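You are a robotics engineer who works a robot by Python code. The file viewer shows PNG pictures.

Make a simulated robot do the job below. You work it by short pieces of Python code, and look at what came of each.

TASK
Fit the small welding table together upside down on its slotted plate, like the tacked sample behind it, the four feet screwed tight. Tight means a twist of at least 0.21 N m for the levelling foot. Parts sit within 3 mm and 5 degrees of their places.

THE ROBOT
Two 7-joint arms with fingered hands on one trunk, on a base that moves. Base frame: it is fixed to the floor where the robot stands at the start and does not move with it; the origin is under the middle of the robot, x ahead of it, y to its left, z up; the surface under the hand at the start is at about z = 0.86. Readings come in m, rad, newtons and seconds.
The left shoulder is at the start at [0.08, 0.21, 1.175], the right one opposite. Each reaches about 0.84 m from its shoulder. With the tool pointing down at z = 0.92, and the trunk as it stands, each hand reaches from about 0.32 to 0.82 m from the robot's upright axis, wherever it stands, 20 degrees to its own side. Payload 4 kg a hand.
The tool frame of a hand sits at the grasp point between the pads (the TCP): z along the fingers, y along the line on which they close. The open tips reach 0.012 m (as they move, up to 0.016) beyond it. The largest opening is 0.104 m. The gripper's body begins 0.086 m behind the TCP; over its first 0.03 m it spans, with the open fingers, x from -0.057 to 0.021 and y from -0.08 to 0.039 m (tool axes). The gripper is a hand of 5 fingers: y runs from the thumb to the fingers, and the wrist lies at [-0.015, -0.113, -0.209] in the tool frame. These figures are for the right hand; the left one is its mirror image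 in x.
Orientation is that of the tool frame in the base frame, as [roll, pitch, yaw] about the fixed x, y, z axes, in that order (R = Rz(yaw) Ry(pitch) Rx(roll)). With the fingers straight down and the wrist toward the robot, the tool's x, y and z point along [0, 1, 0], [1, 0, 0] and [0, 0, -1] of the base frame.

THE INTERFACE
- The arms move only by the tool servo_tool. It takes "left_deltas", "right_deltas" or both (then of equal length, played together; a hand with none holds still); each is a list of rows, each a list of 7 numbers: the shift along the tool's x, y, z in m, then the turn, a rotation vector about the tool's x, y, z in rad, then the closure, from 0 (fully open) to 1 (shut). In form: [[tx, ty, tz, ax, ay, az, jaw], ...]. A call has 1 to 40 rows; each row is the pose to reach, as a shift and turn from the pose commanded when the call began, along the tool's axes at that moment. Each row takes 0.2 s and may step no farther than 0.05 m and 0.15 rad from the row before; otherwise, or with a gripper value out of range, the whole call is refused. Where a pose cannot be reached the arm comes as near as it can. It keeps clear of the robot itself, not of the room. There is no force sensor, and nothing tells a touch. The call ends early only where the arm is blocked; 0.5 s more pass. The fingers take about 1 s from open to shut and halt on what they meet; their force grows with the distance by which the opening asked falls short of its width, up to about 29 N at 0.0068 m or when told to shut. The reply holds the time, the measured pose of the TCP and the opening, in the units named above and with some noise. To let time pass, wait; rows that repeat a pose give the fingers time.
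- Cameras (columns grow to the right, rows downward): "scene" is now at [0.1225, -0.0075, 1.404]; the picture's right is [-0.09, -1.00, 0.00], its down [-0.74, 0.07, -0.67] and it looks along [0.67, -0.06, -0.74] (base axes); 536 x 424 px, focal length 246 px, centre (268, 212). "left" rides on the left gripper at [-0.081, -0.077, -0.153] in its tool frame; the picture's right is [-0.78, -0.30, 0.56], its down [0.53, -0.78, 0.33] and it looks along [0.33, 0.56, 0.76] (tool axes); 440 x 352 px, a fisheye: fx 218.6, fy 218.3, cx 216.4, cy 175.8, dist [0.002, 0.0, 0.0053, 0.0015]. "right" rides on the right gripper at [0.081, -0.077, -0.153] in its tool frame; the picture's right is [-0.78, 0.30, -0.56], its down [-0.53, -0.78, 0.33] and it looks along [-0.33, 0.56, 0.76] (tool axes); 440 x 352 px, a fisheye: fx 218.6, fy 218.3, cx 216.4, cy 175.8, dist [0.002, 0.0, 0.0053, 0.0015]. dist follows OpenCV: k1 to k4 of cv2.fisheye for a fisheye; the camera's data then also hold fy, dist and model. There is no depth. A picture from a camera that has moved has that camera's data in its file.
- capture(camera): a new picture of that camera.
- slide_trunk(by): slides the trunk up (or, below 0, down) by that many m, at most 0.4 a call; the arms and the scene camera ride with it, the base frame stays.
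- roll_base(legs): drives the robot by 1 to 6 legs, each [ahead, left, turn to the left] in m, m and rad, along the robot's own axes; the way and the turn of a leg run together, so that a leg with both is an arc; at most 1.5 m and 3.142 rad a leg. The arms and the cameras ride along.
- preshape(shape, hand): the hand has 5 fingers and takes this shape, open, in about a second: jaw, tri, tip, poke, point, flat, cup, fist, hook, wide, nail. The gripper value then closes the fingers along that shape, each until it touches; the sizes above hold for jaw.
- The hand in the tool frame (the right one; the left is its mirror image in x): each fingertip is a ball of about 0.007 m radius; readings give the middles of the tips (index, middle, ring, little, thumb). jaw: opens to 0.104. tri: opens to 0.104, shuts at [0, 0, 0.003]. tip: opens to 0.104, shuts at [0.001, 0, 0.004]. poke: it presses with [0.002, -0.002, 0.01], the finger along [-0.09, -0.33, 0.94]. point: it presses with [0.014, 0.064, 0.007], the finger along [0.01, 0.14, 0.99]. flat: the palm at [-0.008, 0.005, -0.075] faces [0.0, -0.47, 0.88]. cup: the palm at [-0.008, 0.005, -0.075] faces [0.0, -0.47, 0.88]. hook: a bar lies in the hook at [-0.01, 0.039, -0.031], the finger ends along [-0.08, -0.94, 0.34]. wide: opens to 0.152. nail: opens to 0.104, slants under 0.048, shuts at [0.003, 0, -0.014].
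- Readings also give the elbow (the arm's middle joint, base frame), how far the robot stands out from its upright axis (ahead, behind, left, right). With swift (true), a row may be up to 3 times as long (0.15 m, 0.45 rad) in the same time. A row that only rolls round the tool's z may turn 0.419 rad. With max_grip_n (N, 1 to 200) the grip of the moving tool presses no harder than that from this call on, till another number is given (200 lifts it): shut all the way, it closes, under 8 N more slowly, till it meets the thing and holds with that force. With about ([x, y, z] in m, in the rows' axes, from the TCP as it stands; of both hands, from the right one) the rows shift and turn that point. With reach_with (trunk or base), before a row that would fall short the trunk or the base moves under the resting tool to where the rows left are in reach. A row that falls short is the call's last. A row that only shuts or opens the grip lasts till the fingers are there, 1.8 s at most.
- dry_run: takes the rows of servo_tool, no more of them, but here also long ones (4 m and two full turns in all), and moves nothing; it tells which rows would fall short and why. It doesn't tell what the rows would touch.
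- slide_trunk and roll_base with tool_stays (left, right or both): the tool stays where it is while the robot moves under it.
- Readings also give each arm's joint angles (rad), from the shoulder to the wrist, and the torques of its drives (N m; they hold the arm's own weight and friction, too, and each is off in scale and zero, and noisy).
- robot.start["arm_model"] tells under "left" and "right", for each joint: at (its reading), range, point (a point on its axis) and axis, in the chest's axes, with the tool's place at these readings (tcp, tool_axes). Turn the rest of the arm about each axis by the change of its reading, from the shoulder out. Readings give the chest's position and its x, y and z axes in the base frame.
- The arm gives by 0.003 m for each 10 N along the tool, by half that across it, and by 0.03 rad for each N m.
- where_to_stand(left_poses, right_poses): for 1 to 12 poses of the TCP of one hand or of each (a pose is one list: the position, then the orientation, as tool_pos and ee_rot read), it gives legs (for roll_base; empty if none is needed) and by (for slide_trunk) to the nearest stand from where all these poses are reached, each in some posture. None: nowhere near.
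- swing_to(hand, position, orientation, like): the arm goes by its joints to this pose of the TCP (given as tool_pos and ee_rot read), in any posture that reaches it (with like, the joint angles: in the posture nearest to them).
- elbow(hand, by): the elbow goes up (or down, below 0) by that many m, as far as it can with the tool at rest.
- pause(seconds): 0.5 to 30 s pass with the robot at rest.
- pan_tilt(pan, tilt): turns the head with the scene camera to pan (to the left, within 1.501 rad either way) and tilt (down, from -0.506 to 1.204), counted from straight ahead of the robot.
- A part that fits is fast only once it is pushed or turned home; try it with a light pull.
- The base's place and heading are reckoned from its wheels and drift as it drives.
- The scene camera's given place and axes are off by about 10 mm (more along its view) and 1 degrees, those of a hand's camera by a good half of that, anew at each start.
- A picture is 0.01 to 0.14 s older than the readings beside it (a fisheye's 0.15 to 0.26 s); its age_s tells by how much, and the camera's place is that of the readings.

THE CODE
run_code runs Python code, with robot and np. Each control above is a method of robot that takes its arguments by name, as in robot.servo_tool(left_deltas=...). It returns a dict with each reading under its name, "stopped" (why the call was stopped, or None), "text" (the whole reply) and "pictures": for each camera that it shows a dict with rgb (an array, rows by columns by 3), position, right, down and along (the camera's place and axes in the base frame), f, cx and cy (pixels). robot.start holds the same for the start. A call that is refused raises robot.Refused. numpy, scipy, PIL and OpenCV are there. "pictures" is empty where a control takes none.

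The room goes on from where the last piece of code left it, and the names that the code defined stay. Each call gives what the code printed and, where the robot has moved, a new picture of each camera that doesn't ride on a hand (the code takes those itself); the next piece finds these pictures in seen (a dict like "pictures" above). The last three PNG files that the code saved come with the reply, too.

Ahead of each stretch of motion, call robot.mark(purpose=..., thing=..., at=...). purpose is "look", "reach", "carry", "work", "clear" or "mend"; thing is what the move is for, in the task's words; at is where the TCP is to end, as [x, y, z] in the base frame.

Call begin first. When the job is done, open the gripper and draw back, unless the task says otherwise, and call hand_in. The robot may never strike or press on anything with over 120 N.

Request:
begin()

```text
The code runs in /workdir/runs/start0.
time: 0.0
left_tool_pos: [0.4783, 0.4707, 1.1033]
left_ee_rot: [-3.14, 0.002, 1.572]
left_gripper_width: 0.1036
left_shape: jaw
left_fingertips: [[-0.0059, 0.0577, 0.003], [0.0107, 0.0595, 0.0048], [0.0283, 0.0596, 0.0002], [0.0431, 0.057, -0.0188], [0.0005, -0.0596, 0.0022]]
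left_joint angles: [1.365, 1.464, -0.902, 1.464, 1.36, -1.569, -0.005]
left_joint torques: [0.43, 13.67, 4.99, 1.3, -0.04, 0.75, 0.09]
left_elbow: [0.1246, 0.5042, 1.1299]
right_tool_pos: [0.4974, -0.2677, 1.1738]
right_ee_rot: [-3.14, 0.0, 1.57]
right_gripper_width: 0.1035
right_shape: jaw
right_fingertips: [[0.0058, 0.058, 0.0034], [-0.011, 0.0587, 0.0036], [-0.0283, 0.0595, -0.0009], [-0.0428, 0.0577, -0.0194], [-0.0004, -0.0597, 0.0021]]
right_joint angles: [0.782, 1.503, -0.613, 1.67, 1.061, -2.014, 0.506]
right_joint torques: [0.79, 12.15, 1.88, 1.1, -0.44, 0.85, 0.06]
right_elbow: [0.2856, -0.4267, 1.1387]
trunk travel left (down, up): [-0.55, 0.29]
robot x, y, heading: [0.0018, 0.0021, 0.0]
stands out: [0.573, 0.27, 0.558, 0.504]
chest position: [0.003, 0.0011, 1.1749]
chest axes: [[1.0, 0.0, -0.0024], [0.0, 1.0, -0.0005], [0.0024, 0.0005, 1.0]]
head pan, tilt: [-0.093, 0.829]
at 0 s; pictures: scene
```

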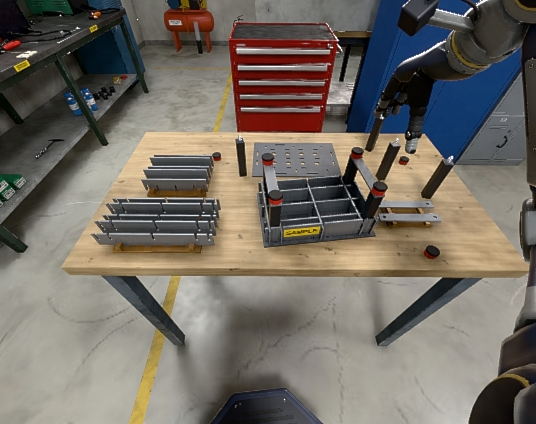

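```python
from PIL import Image
import os, json
print(os.getcwd(), os.listdir('.'))
print(robot.start.keys())
p=robot.start['pictures']['scene']
print({k:v for k,v in p.items() if k!='rgb'})
print(robot.start['arm_model'])
im=Image.fromarray(p['rgb'])
im.crop((60,110,300,290)).resize((1440,1080),Image.LANCZOS).save('a.png')
im.crop((230,110,470,290)).resize((1440,1080),Image.LANCZOS).save('b.png')
```

```text
/workdir/runs/start0 ['now.json', '.link', '.new', '.mark', '.shown', 'printed.txt', 'pics']
dict_keys(['stopped', 'text', 'time', 'left_tool_pos', 'left_ee_rot', 'left_gripper_width', 'left_shape', 'left_fingertips', 'left_joint angles', 'left_joint torques', 'left_elbow', 'right_tool_pos', 'right_ee_rot', 'right_gripper_width', 'right_shape', 'right_fingertips', 'right_joint angles', 'right_joint torques', 'right_elbow', 'trunk travel left (down, up)', 'robot x, y, heading', 'stands out', 'chest position', 'chest axes', 'head pan, tilt', 'pictures', 'arm_model'])
{'position': array([ 0.1225, -0.0075,  1.404 ]), 'right': array([-9.240e-02, -9.957e-01,  8.000e-04]), 'down': array([-0.7354,  0.0677, -0.6743]), 'along': array([ 0.6713, -0.0628, -0.7385]), 'f': 245.8, 'cx': 268.0, 'cy': 212.0, 'age_s': 0.049}
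{'left': {'at': [1.36432, 1.46398, -0.90303, 1.4652, 1.36048, -1.56888, -0.00611], 'range': [[-1.8675, 1.8675], [-1.15192, 2.16421], [-2.56563, 2.56563], [0.03491, 2.56563], [-2.86234, 2.86234], [-2.00713, 2.00713], [-3.00197, 3.00197]], 'point': [[0.077, 0.2093, 0.0704], [0.0772, 0.2094, 0.0004], [0.0956, 0.297, -0.0091], [0.1228, 0.5033, -0.0436], [0.197, 0.4843, 0.0177], [0.3597, 0.4856, 0.1407], [0.402, 0.4857, 0.0849]], 'axis': [[-0.0024, -0.0005, 1.0], [0.9787, -0.205, 0.0022], [-0.2041, -0.9732, 0.1056], [0.5908, -0.2085, -0.7795], [-0.7978, -0.0064, -0.6029], [0.0053, -1.0, 0.0036], [-0.6045, -0.0004, 0.7966]], 'slides': [False, False, False, False, False, False, False], 'tcp': [0.4739, 0.4707, -0.0682], 'tool_axes': [[-0.0005, 1.0, 0.0001], [1.0, 0.0005, 0.0033], [0.0033, 0.0001, -1.0]]}, 'right': {'at': [0.78121, 1.50308, -0.61331, 1.66958, 1.06081, -2.01359, 0.50562], 'range': [[-1.8675, 1.8675], [-1.15192, 2.16421], [-2.56563, 2.56563], [0.03491, 2.56563], [-2.86234, 2.86234], [-2.00713, 2.00713], [-3.00197, 3.00197]], 'point': [[0.077, -0.2107, 0.0702], [0.0772, -0.2106, 0.0002], [0.141, -0.2739, -0.0058], [0.2809, -0.4288, -0.0361], [0.3015, -0.3736, 0.0423], [0.3771, -0.2845, 0.2095], [0.4195, -0.2844, 0.1538]], 'axis': [[0.0024, 0.0005, -1.0], [-0.7041, -0.7101, -0.0021], [0.7086, -0.7024, -0.0664], [-0.5495, -0.6084, 0.5727], [0.3706, 0.4368, 0.8197], [0.3854, -0.8753, 0.2922], [0.6048, 0.0004, -0.7964]], 'slides': [False, False, False, False, False, False, False], 'tcp': [0.4914, -0.2693, 0.0007], 'tool_axes': [[0.0004, 1.0, 0.0008], [1.0, -0.0004, 0.0037], [0.0037, 0.0008, -1.0]]}}
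at 0 s; pictures: a.png, b.png
```

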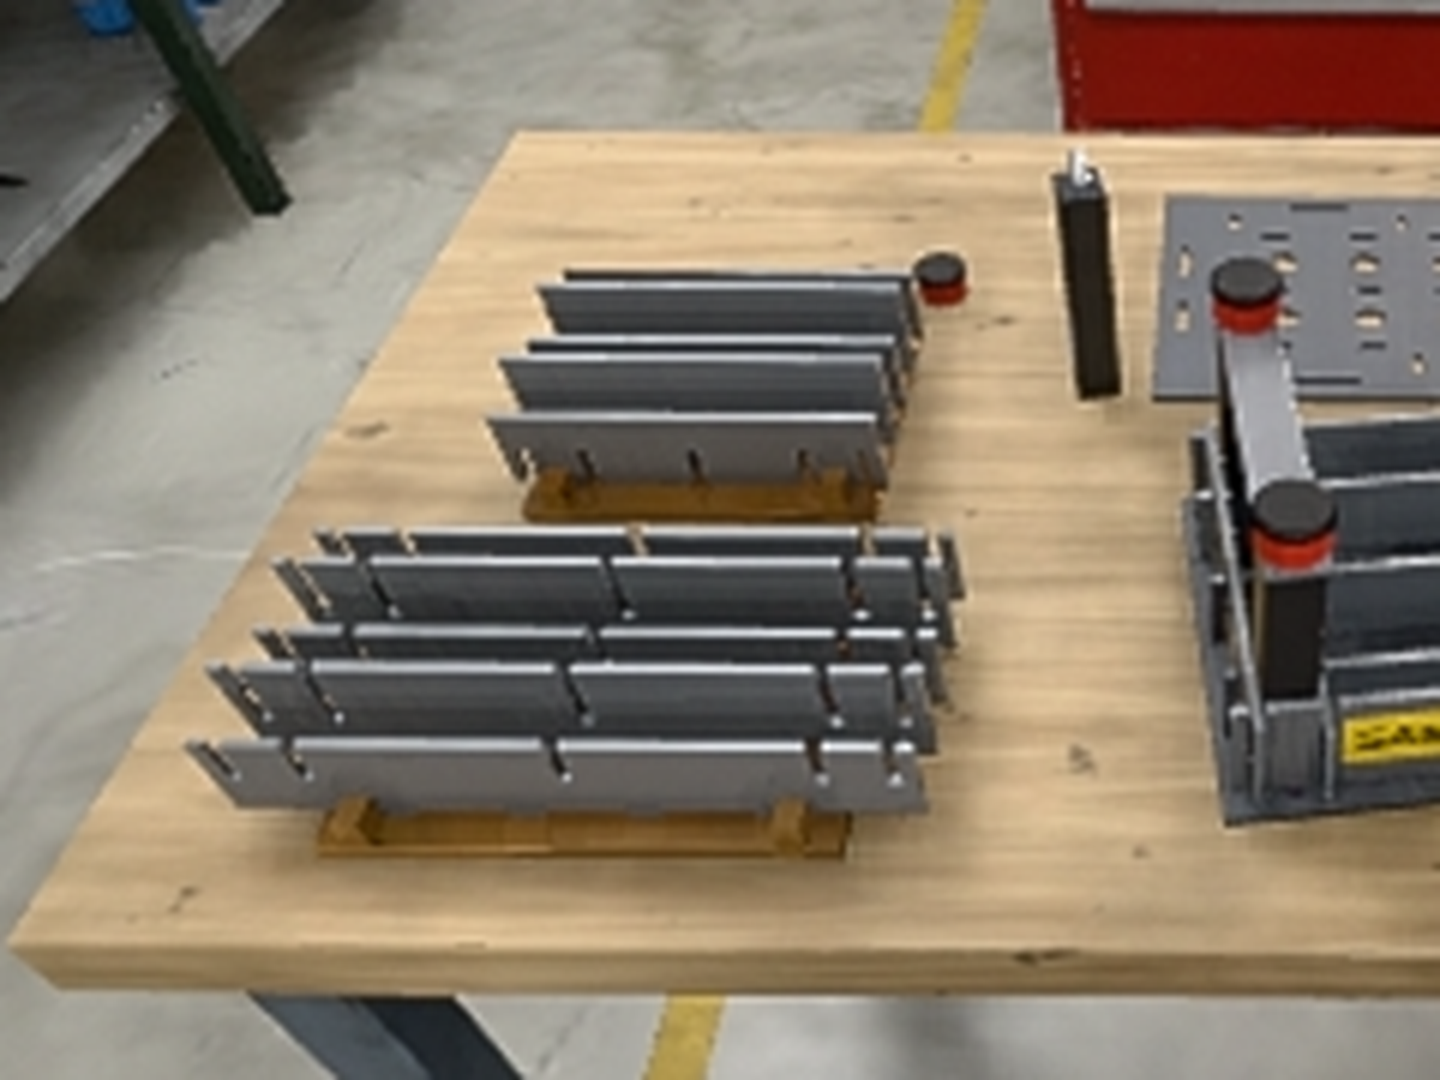

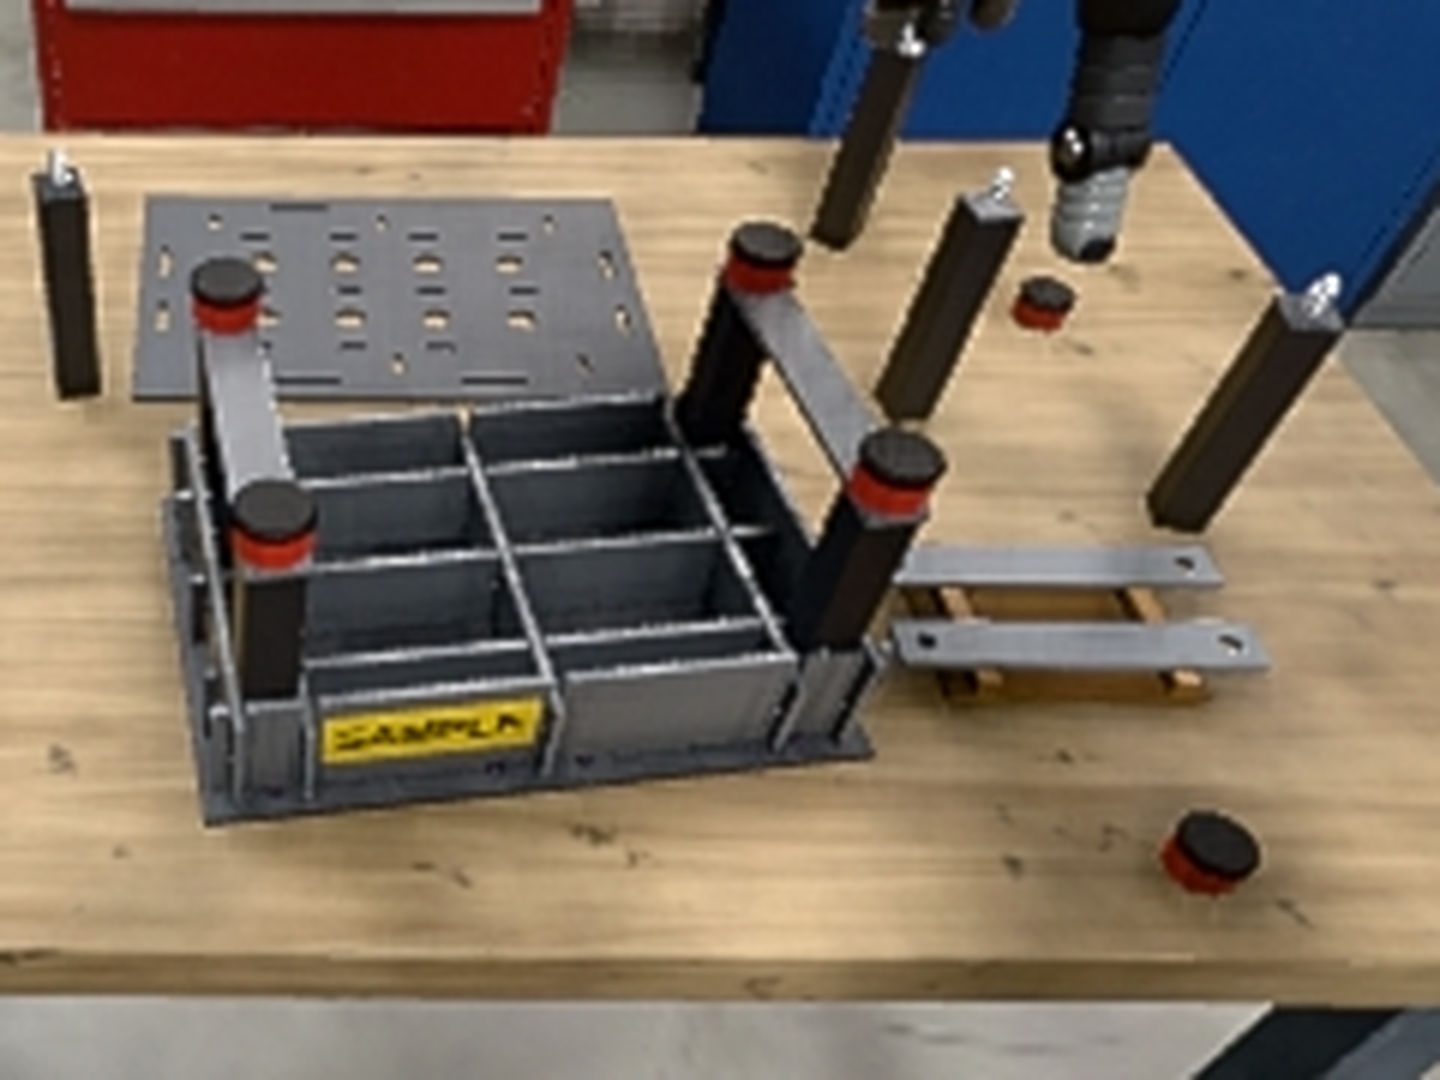

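```python
import cv2
from scipy.spatial.transform import Rotation as Rot
np.set_printoptions(precision=4,suppress=True,linewidth=160)
def ray(p,u,v):
    u=np.asarray(u,float);v=np.asarray(v,float)
    x=(u-p['cx'])/p['f']; y=(v-p['cy'])/p.get('fy',p['f'])
    if p.get('dist') is not None and p.get('model','')!='pinhole':
        k=p['dist']; td=np.hypot(x,y); t=td.copy()
        for _ in range(10):
            t=td/(1+k[0]*t**2+k[1]*t**4+k[2]*t**6+k[3]*t**8)
        s=np.sin(t)/np.maximum(td,1e-9)
        d=np.stack([x*s,y*s,np.cos(t)],-1)
    else:
        d=np.stack([x,y,np.ones_like(x)],-1); d/=np.linalg.norm(d,axis=-1,keepdims=True)
    return d@np.array([p['right'],p['down'],p['along']])
def onz(p,u,v,z):
    d=ray(p,u,v); t=(z-p['position'][2])/d[...,2]
    return p['position']+d*t[...,None]
def proj(p,X):
    X=np.asarray(X,float)
    c=(X-p['position'])@np.array([p['right'],p['down'],p['along']]).T
    if p.get('dist') is not None and p.get('model','')!='pinhole':
        k=p['dist']; r=np.hypot(c[...,0],c[...,1]); t=np.arctan2(r,c[...,2])
        td=t*(1+k[0]*t**2+k[1]*t**4+k[2]*t**6+k[3]*t**8); s=td/np.maximum(r,1e-12)
        x=c[...,0]*s;y=c[...,1]*s
    else:
        x=c[...,0]/c[...,2];y=c[...,1]/c[...,2]
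    return np.stack([p['cx']+p['f']*x,p['cy']+p.get('fy',p['f'])*y],-1)
p0=robot.start['pictures']['scene']
for n,(u,v) in dict(tNL=(62,268),tFL=(146,132),tFR=(425,134),plFL=(254.5,143),plFR=(331.7,143.3),plNL=(252,176.5),plNR=(341,177),sNL=(264,247.5),sNR=(375.5,236),leg1=(243,176),leg2=(368,151),leg3=(380,180),leg4=(426,198),f1=(217,160),f2=(403,164),f3=(430,257),rackNL=(113,252.5),rackNR=(201,253)).items():
    print(n,onz(p0,u,v,0.86))
L=robot.capture(camera='left'); R=robot.capture(camera='right')
print(L['text'])
pl=L['pictures']['left'];pr=R['pictures']['right']
print({k:v for k,v in pl.items() if k!='rgb'})
Image.fromarray(pl['rgb']).resize((1320,1056),Image.LANCZOS).save('a.png')
Image.fromarray(pr['rgb']).resize((1320,1056),Image.LANCZOS).save('b.png')
Image.fromarray(p0['rgb']).resize((1608,1272),Image.LANCZOS).save('c.png')
```

```text
tNL [0.4766 0.4721 0.86  ]
tFL [1.1242 0.4212 0.86  ]
tFR [ 1.0004 -0.7552  0.86  ]
plFL [ 0.9969 -0.0344  0.86  ]
plFR [ 0.9664 -0.3437  0.86  ]
plNL [ 0.7873 -0.0141  0.86  ]
plNR [ 0.7566 -0.3193  0.86  ]
sNL [ 0.4912 -0.0315  0.86  ]
sNR [ 0.5008 -0.3402  0.86  ]
leg1 [0.7928 0.0168 0.86  ]
leg2 [ 0.9003 -0.4694  0.86  ]
leg3 [ 0.7289 -0.4469  0.86  ]
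leg4 [ 0.6309 -0.557   0.86  ]
f1 [0.8947 0.1107 0.86  ]
f2 [ 0.808  -0.5663  0.86  ]
f3 [ 0.423  -0.4538  0.86  ]
rackNL [0.5118 0.3612 0.86  ]
rackNR [0.4892 0.133  0.86  ]
taken
{'position': array([0.4017, 0.3894, 1.2564]), 'right': array([-0.2955, -0.7773, -0.5555]), 'down': array([-0.7786,  0.5328, -0.3314]), 'along': array([ 0.5536,  0.3345, -0.7627]), 'f': 218.6, 'cx': 216.4, 'cy': 175.8, 'fy': 218.3, 'dist': array([0.002 , 0.    , 0.0053, 0.0015]), 'model': 'fisheye', 'age_s': 0.249}
at 0 s; pictures: a.png, b.png, c.png
```

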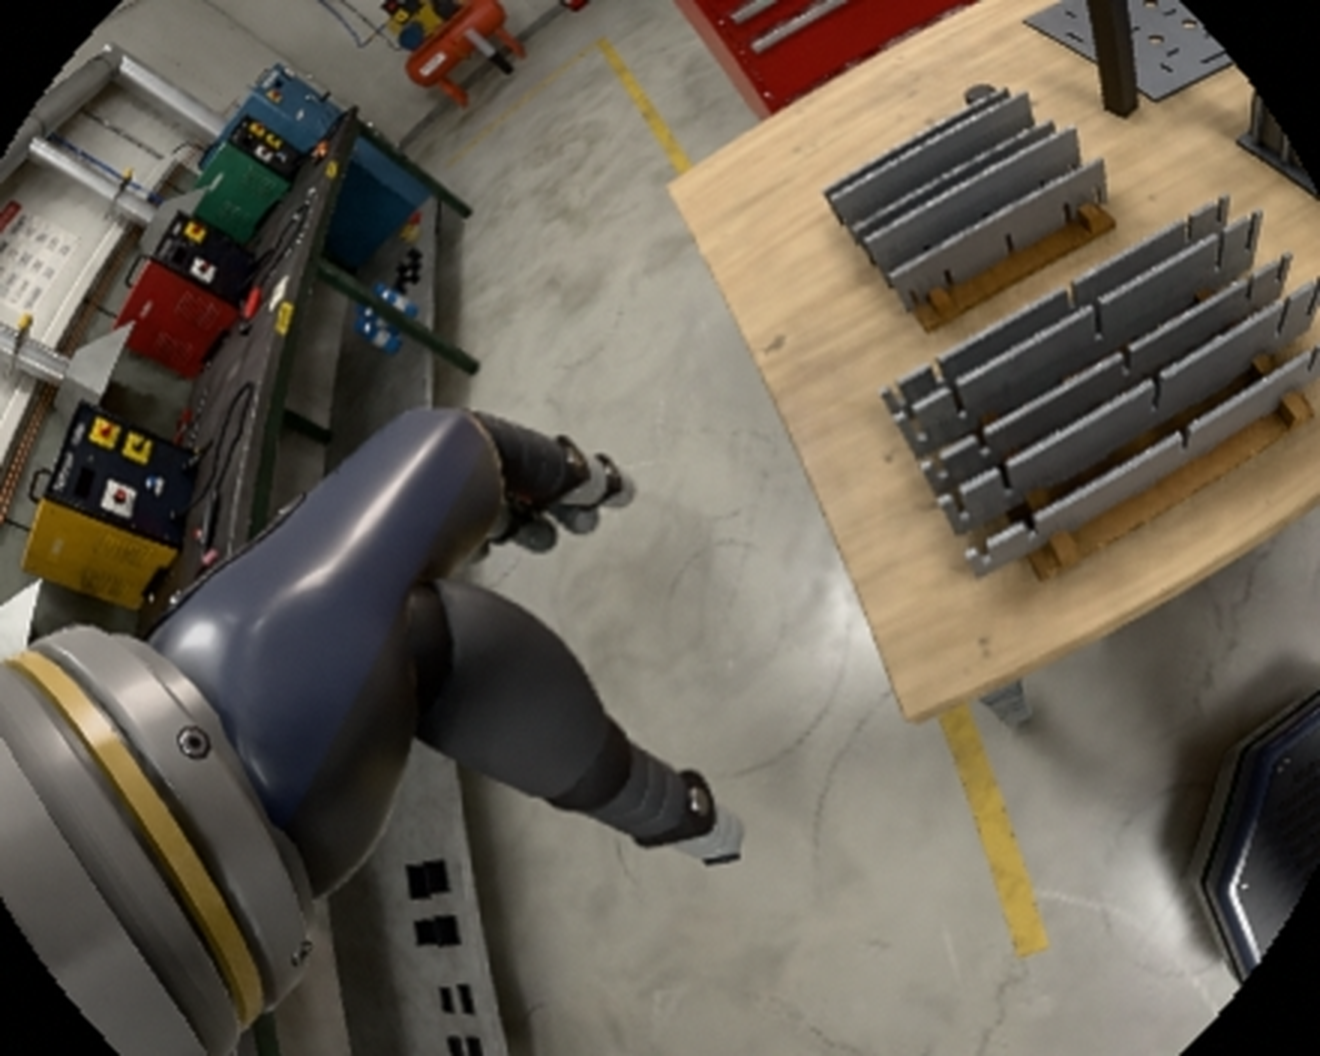

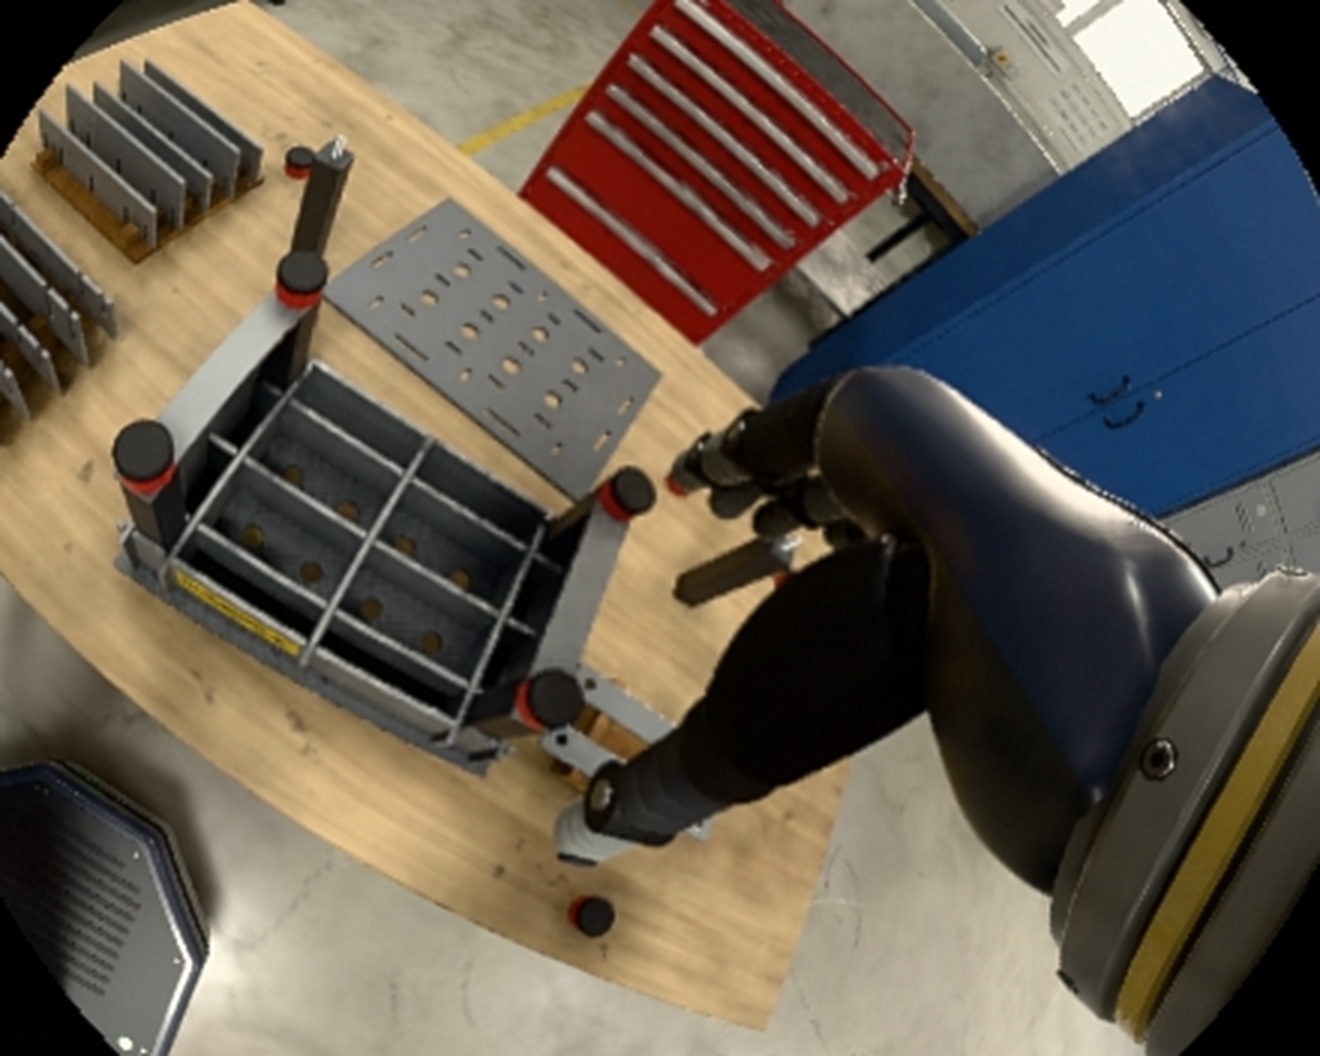

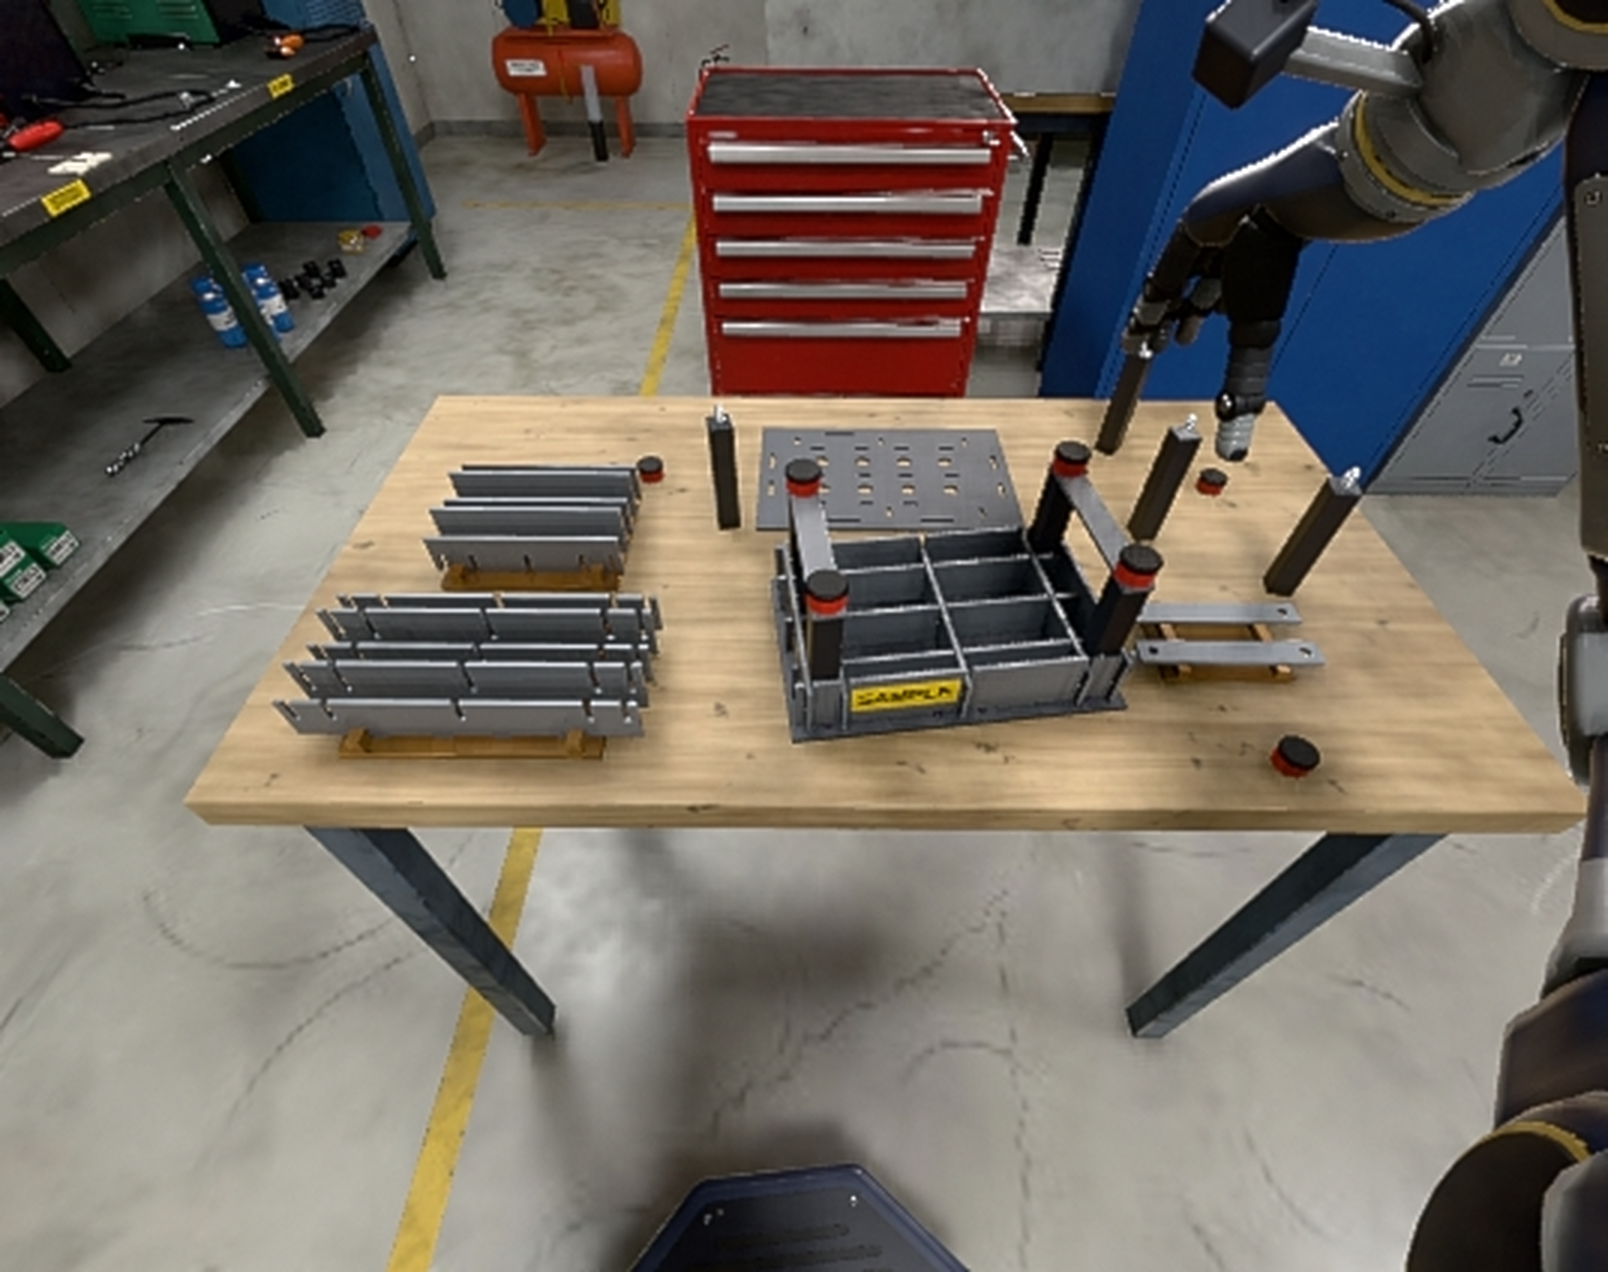

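```python
def cap(cam,n=4):
    ps=[robot.capture(camera=cam)['pictures'][cam] for _ in range(n)]
    p=dict(ps[-1]); p['rgb']=np.mean([q['rgb'].astype(np.float32) for q in ps],0)
    for k in ['position','right','down','along']:
        p[k]=np.mean([q[k] for q in ps],0)
    p['all']=ps
    return p
def tri(obs):
    A=np.zeros((3,3));b=np.zeros(3)
    for p,u,v in obs:
        d=ray(p,u,v); M=np.eye(3)-np.outer(d,d); A+=M;b+=M@p['position']
    X=np.linalg.solve(A,b)
    return X,[np.round(proj(p,X)-np.array([u,v]),1) for p,u,v in obs]
print(tri([(p0,690/3,118/3),(pr,680/3,-5/3)]))
print(tri([(p0,1010/3,120/3),(pr,898/3,172/3)]))
print(tri([(p0,722/3,328/3),(pr,550/3,173/3)]))
print(tri([(p0,962/3,328/3),(pr,715/3,310/3)]))
for n,(u,v) in dict(benchleg1=(318,436),benchleg2=(440,277),benchleg0=(70,755),blue=(1370,492),grey=(1570,492),tleg1=(545,1036),tleg2=(1140,1036),wall=(430,137),basefront=(780,1168)).items():
    print(n,onz(p0,u/3,v/3,0))
import time
t=time.time();S=cap('scene',6);print(time.time()-t)
print([np.abs(q['rgb']-S['rgb']).mean() for q in S['all']])
print([q['position'] for q in S['all']],[q['along'] for q in S['all']])
def u8(a): return np.clip(a,0,255).astype(np.uint8)
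def crop(p,box,s,name):
    Image.fromarray(u8(p['rgb'])).crop(box).resize((int((box[2]-box[0])*s),int((box[3]-box[1])*s)),Image.BICUBIC).save(name)
crop(S,(80,140,240,260),8,'a.png')
crop(S,(240,120,400,260),8,'b.png')
```

```text
(array([1.9638, 0.0364, 0.9523]), [array([4.4, 8.5]), array([ 1.5, -6.9])])
(array([ 1.5951, -0.5122,  1.0463]), [array([1.4, 4.4]), array([ 1.2, -3.6])])
(array([ 1.0631, -0.0488,  0.9335]), [array([15.8,  8.2]), array([ -8.6, -17.7])])
(array([ 0.8494, -0.2707,  1.0458]), [array([9.5, 3.3]), array([ -6.5, -11.8])])
benchleg1 [2.4745 1.4443 0.    ]
benchleg2 [3.798  1.3457 0.    ]
benchleg0 [1.1896 1.5473 0.    ]
blue [ 1.8456 -1.9536  0.    ]
grey [ 1.7882 -2.58    0.    ]
tleg1 [0.51   0.4039 0.    ]
tleg2 [ 0.4154 -0.6177  0.    ]
wall [6.1627 1.9618 0.    ]
basefront [0.2873 0.0136 0.    ]
2.6974127292633057
[np.float32(0.5535106), np.float32(0.55304855), np.float32(0.55456567), np.float32(0.5541119), np.float32(0.5552535), np.float32(0.55518115)]
[array([ 0.1225, -0.0075,  1.404 ]), array([ 0.1225, -0.0075,  1.404 ]), array([ 0.1225, -0.0075,  1.404 ]), array([ 0.1225, -0.0075,  1.404 ]), array([ 0.1225, -0.0075,  1.404 ]), array([ 0.1225, -0.0075,  1.404 ])] [array([ 0.6713, -0.0628, -0.7385]), array([ 0.6713, -0.0628, -0.7385]), array([ 0.6713, -0.0628, -0.7385]), array([ 0.6713, -0.0628, -0.7385]), array([ 0.6713, -0.0628, -0.7385]), array([ 0.6713, -0.0628, -0.7385])]
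at 0 s; pictures: a.png, b.png
```

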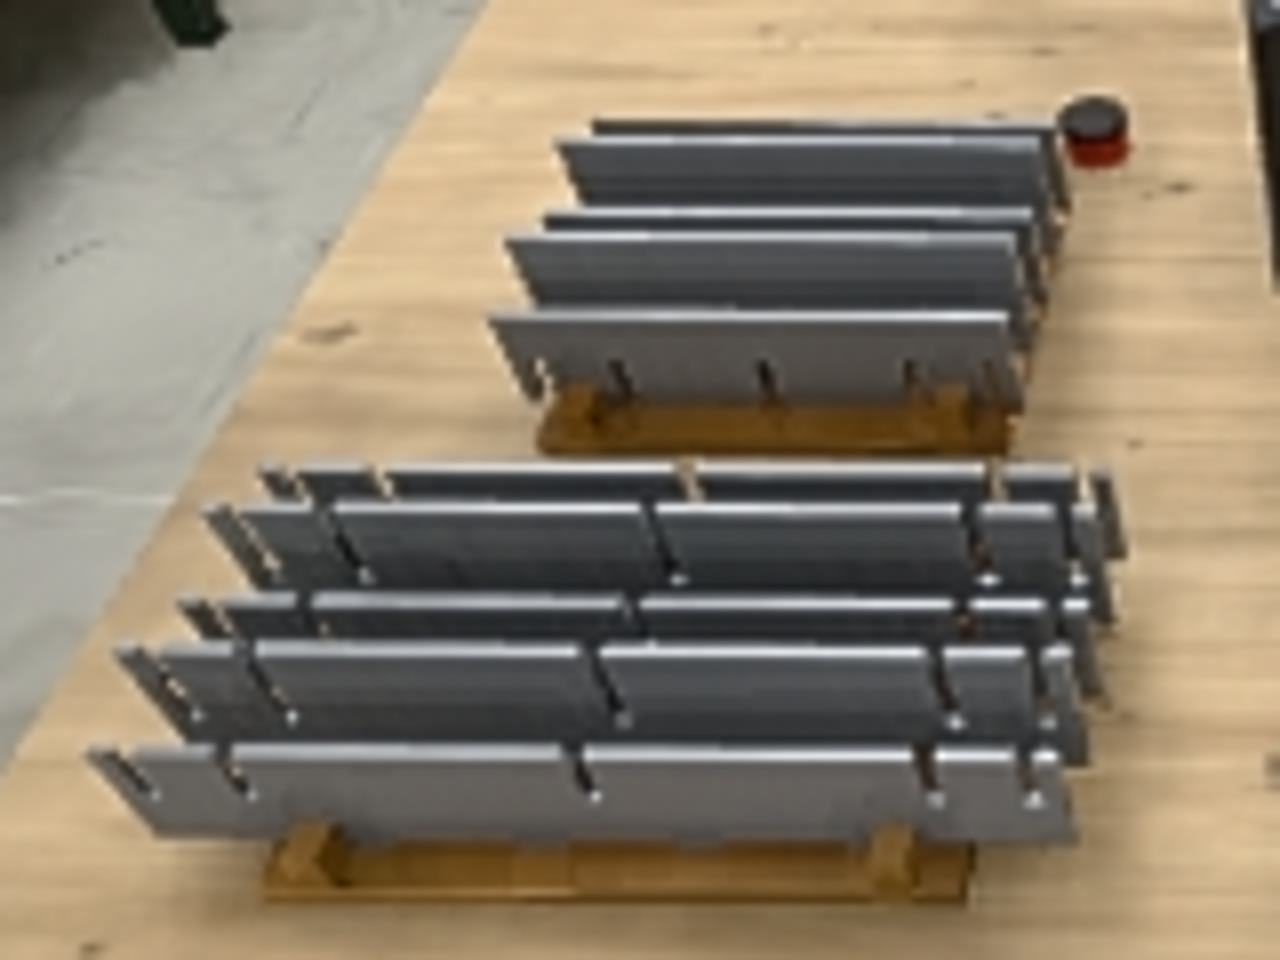

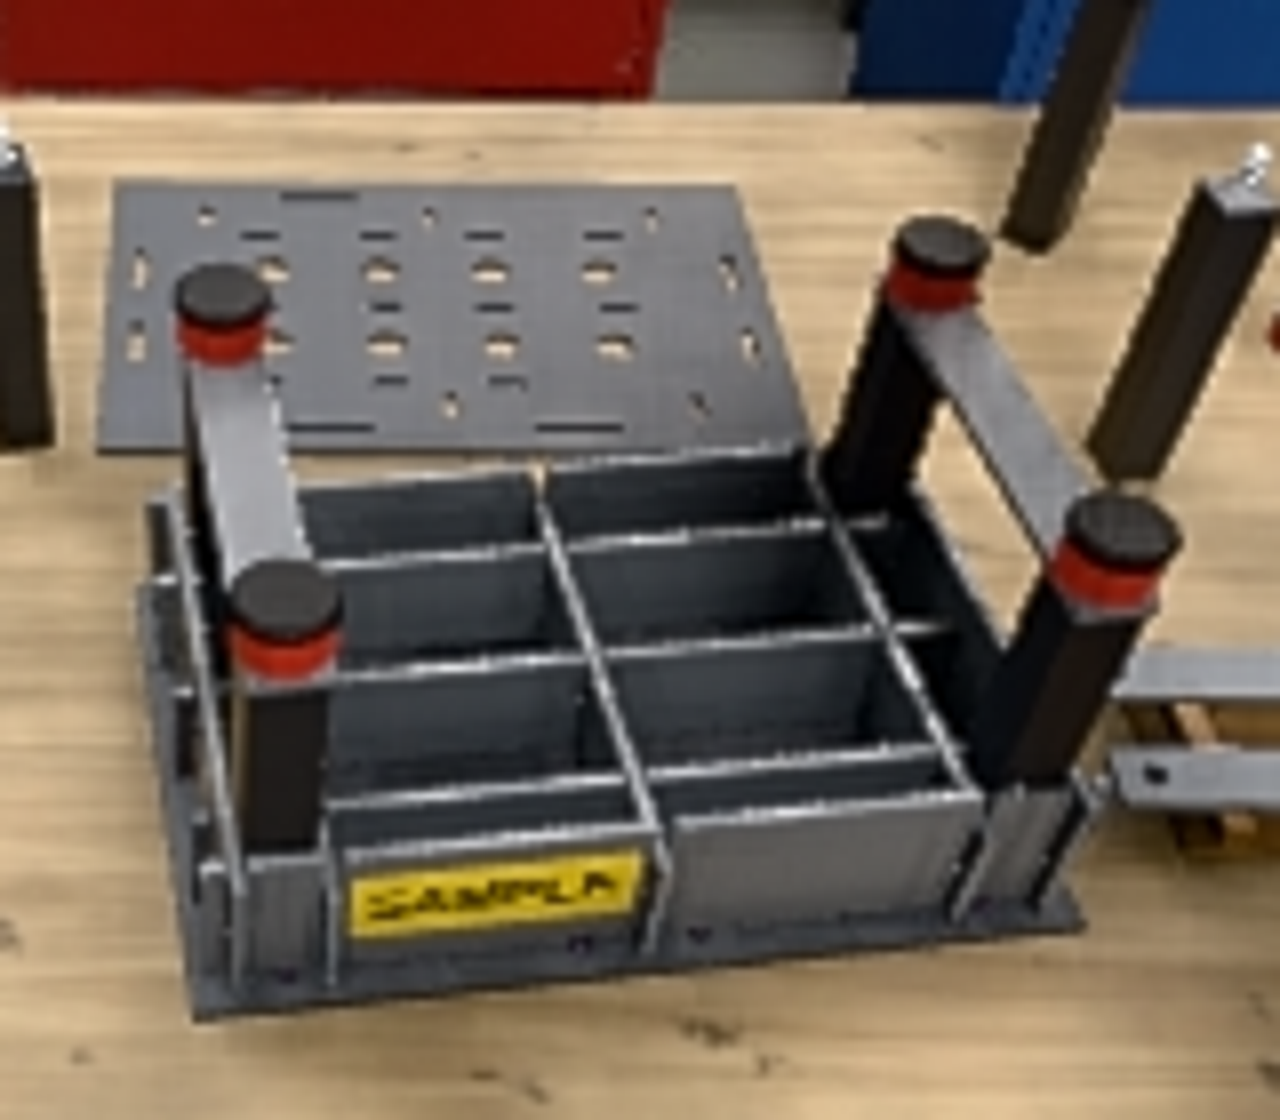

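```python
print(tri([(p0,722/3,328/3),(pr,590/3,115/3)]))
print(tri([(p0,962/3,328/3),(pr,768/3,266/3)]))
print(tri([(p0,708/3,155/3),(pr,680/3,2/3)]))
print(tri([(p0,992/3,155/3),(pr,878/3,172/3)]))
print(tri([(p0,254.5,143),(pr,448/3,198/3)]))
print(tri([(p0,331.7,143.3),(pr,661/3,376/3)]))
print(tri([(p0,252.3,176.2),(pr,326/3,292/3)]))
print(tri([(p0,264.3,247.5),(pr,115/3,566/3)]))
print(tri([(p0,375.7,236),(pr,487/3,776/3)]))
print(tri([(p0,803/3,470/3),(pr,302/3,271/3)]))
print(tri([(p0,826/3,583/3),(pr,143/3,447/3)]))
print(tri([(p0,1141/3,557/3),(pr,555/3,698/3)]))
print(tri([(p0,1072/3,452/3),(pr,632/3,490/3)]))
print(tri([(p0,1299/3,749/3),(pr,597/3,917/3)]))
print(onz(pr,678/3,488/3,0.87))
PR=cap('right',6);PL=cap('left',6)
crop(PR,(95,55,230,180),9,'a.png')
crop(PR,(20,70,230,270),6,'b.png')
crop(PL,(260,10,440,210),6,'c.png')
```

```text
(array([1.9727, 0.0183, 0.527 ]), [array([1.6, 2.7]), array([ 0.5, -2.8])])
(array([ 1.6998, -0.5215,  0.6428]), [array([1.7, 1.4]), array([-0.4, -2.1])])
(array([2.1329, 0.0281, 0.8662]), [array([0.8, 3.5]), array([ 1.4, -2.3])])
(array([ 1.8824, -0.574 ,  0.9282]), [array([0.2, 1.8]), array([ 0.7, -1.2])])
(array([ 0.9607, -0.0383,  0.8738]), [array([1.4, 1.9]), array([ 0.1, -2.8])])
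(array([ 0.8949, -0.3223,  0.9021]), [array([1.6, 0.9]), array([-0.8, -2.2])])
(array([ 0.779 , -0.0202,  0.8604]), [array([1.6, 1.7]), array([-0.3, -2.9])])
(array([ 0.4841, -0.035 ,  0.8662]), [array([1.2, 0.8]), array([-0.7, -1.8])])
(array([ 0.4909, -0.335 ,  0.8735]), [array([1. , 0.1]), array([-0.8, -0.8])])
(array([ 0.654 , -0.0595,  1.0266]), [array([1.2, 1.5]), array([-0.2, -2.8])])
(array([ 0.5156, -0.0629,  1.0252]), [array([1. , 0.8]), array([-0.5, -2. ])])
(array([ 0.516 , -0.3002,  1.0339]), [array([ 0.3, -0. ]), array([-0.4, -0.3])])
(array([ 0.6465, -0.2922,  1.0395]), [array([1. , 0.2]), array([-0.8, -1.3])])
(array([ 0.4221, -0.4447,  0.8967]), [array([ 0.9, -0.1]), array([-0.8, -0.5])])
[ 0.8125 -0.4012  0.87  ]
at 0 s; pictures: a.png, b.png, c.png
```

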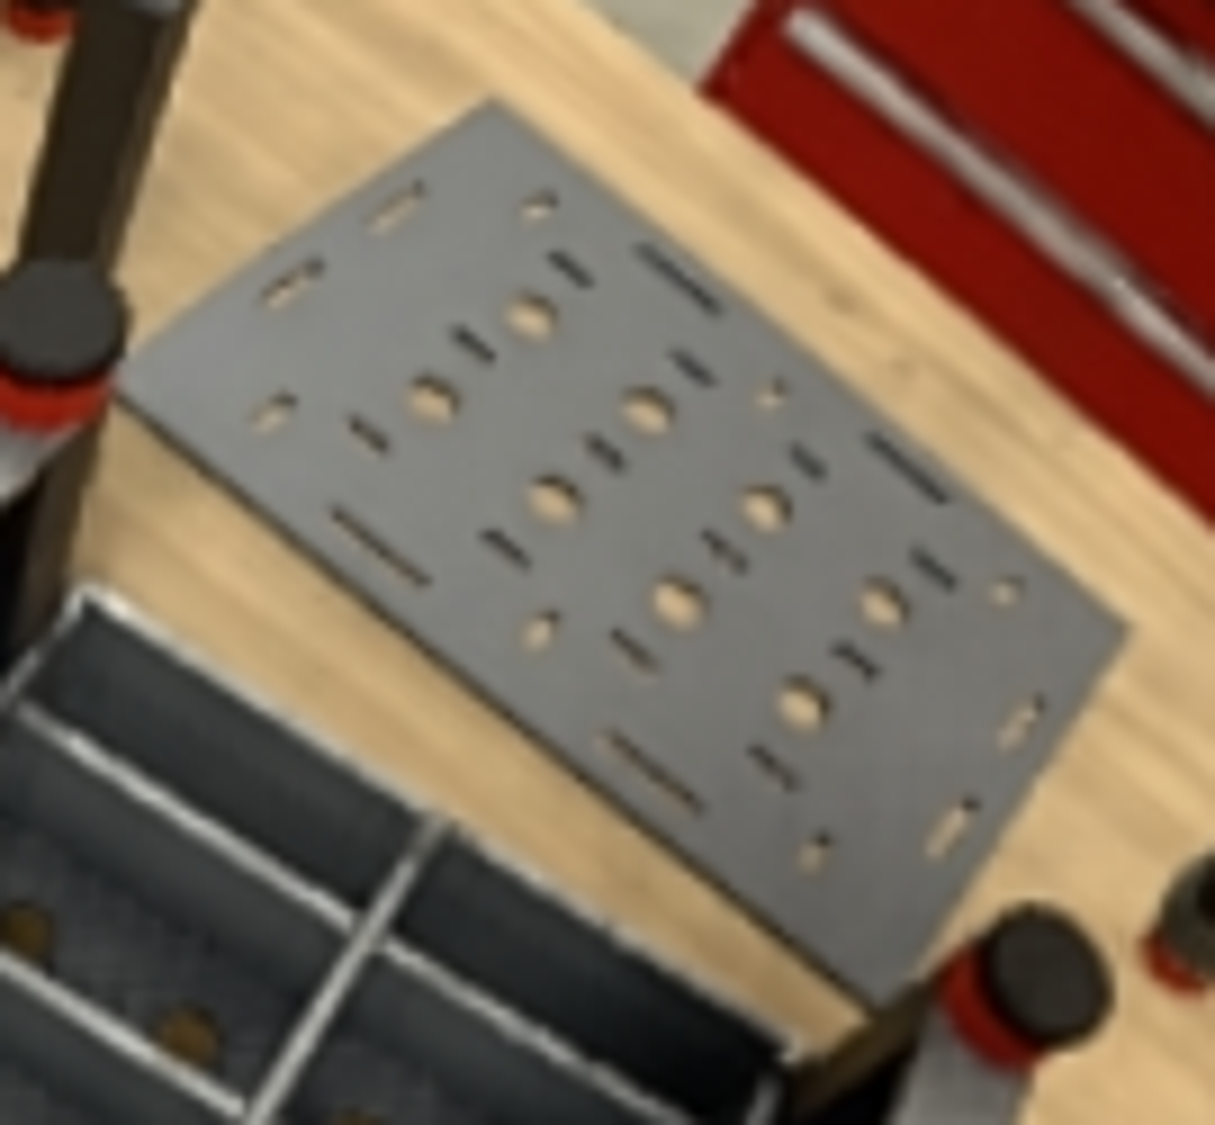

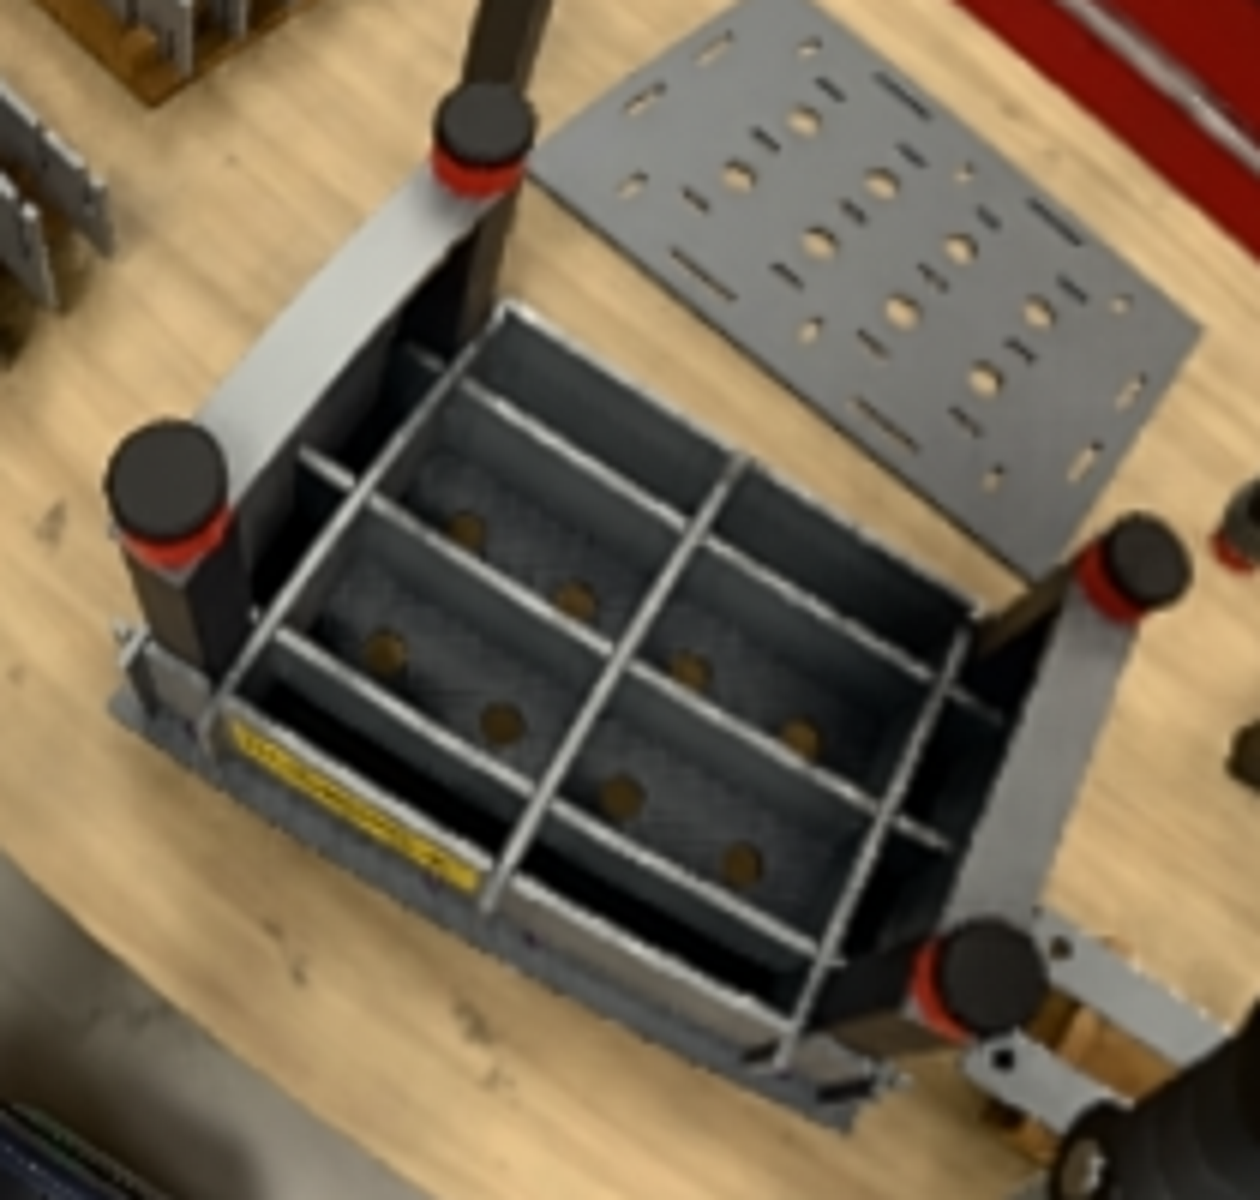

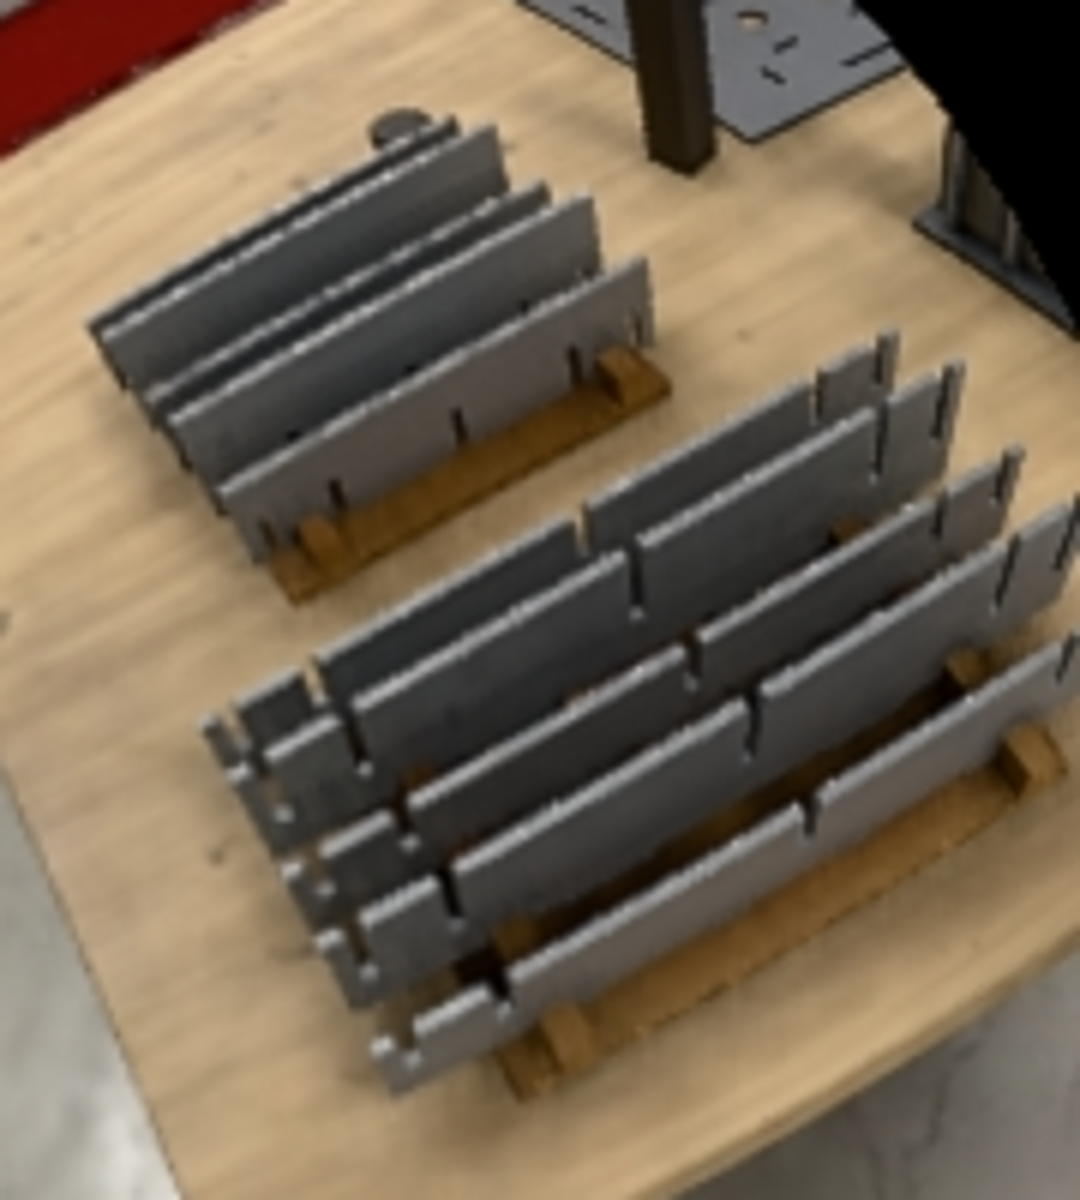

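```python
def ortho(p,z,x0,x1,y0,y1,res,T=None):
    xs=np.arange(x1,x0,-res);ys=np.arange(y1,y0,-res)
    X,Y=np.meshgrid(xs,ys,indexing='ij');P=np.stack([X,Y,np.full_like(X,z)],-1)
    if T is not None: P=P@T[:3,:3].T+T[:3,3]
    uv=proj(p,P).astype(np.float32)
    front=((P-p['position'])@p['along'])>0.02
    o=cv2.remap(p['rgb'].astype(np.float32),uv[...,0],uv[...,1],cv2.INTER_CUBIC)
    o[~front]=0
    return o
ims=[]
for p in (PL,S):
    o=u8(ortho(p,0,-0.8,3,-0.6,2.0,0.005)).copy()
    for x in np.arange(-0.5,3,0.5):
        r=int((3-x)/0.005);cv2.line(o,(0,r),(o.shape[1],r),(0,255,255),1);cv2.putText(o,'%.1f'%x,(0,r),0,0.5,(255,255,0))
    for y in np.arange(-0.5,2,0.5):
        c=int((2-y)/0.005);cv2.line(o,(c,0),(c,o.shape[0]),(0,255,255),1);cv2.putText(o,'%.1f'%y,(c,12),0,0.5,(255,255,0))
    ims.append(o)
Image.fromarray(np.hstack(ims)).save('a.png')
print(tri([(p0,170/3,160/3),(pl,320/3,255/3)]))
print(tri([(p0,372/3,30/3),(pl,355/3,108/3)]))
print(onz(pl,472/3,370/3,0),onz(pl,468/3,213/3,0))
```

```text
(array([2.0669, 1.1865, 0.8814]), [array([3.1, 7.1]), array([-3.6, -2.8])])
(array([3.6242, 1.2132, 0.8734]), [array([2.1, 5.2]), array([-2.5, -1.6])])
[2.4043 1.3999 0.    ] [3.6235 1.2657 0.    ]
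at 0 s; pictures: a.png
```

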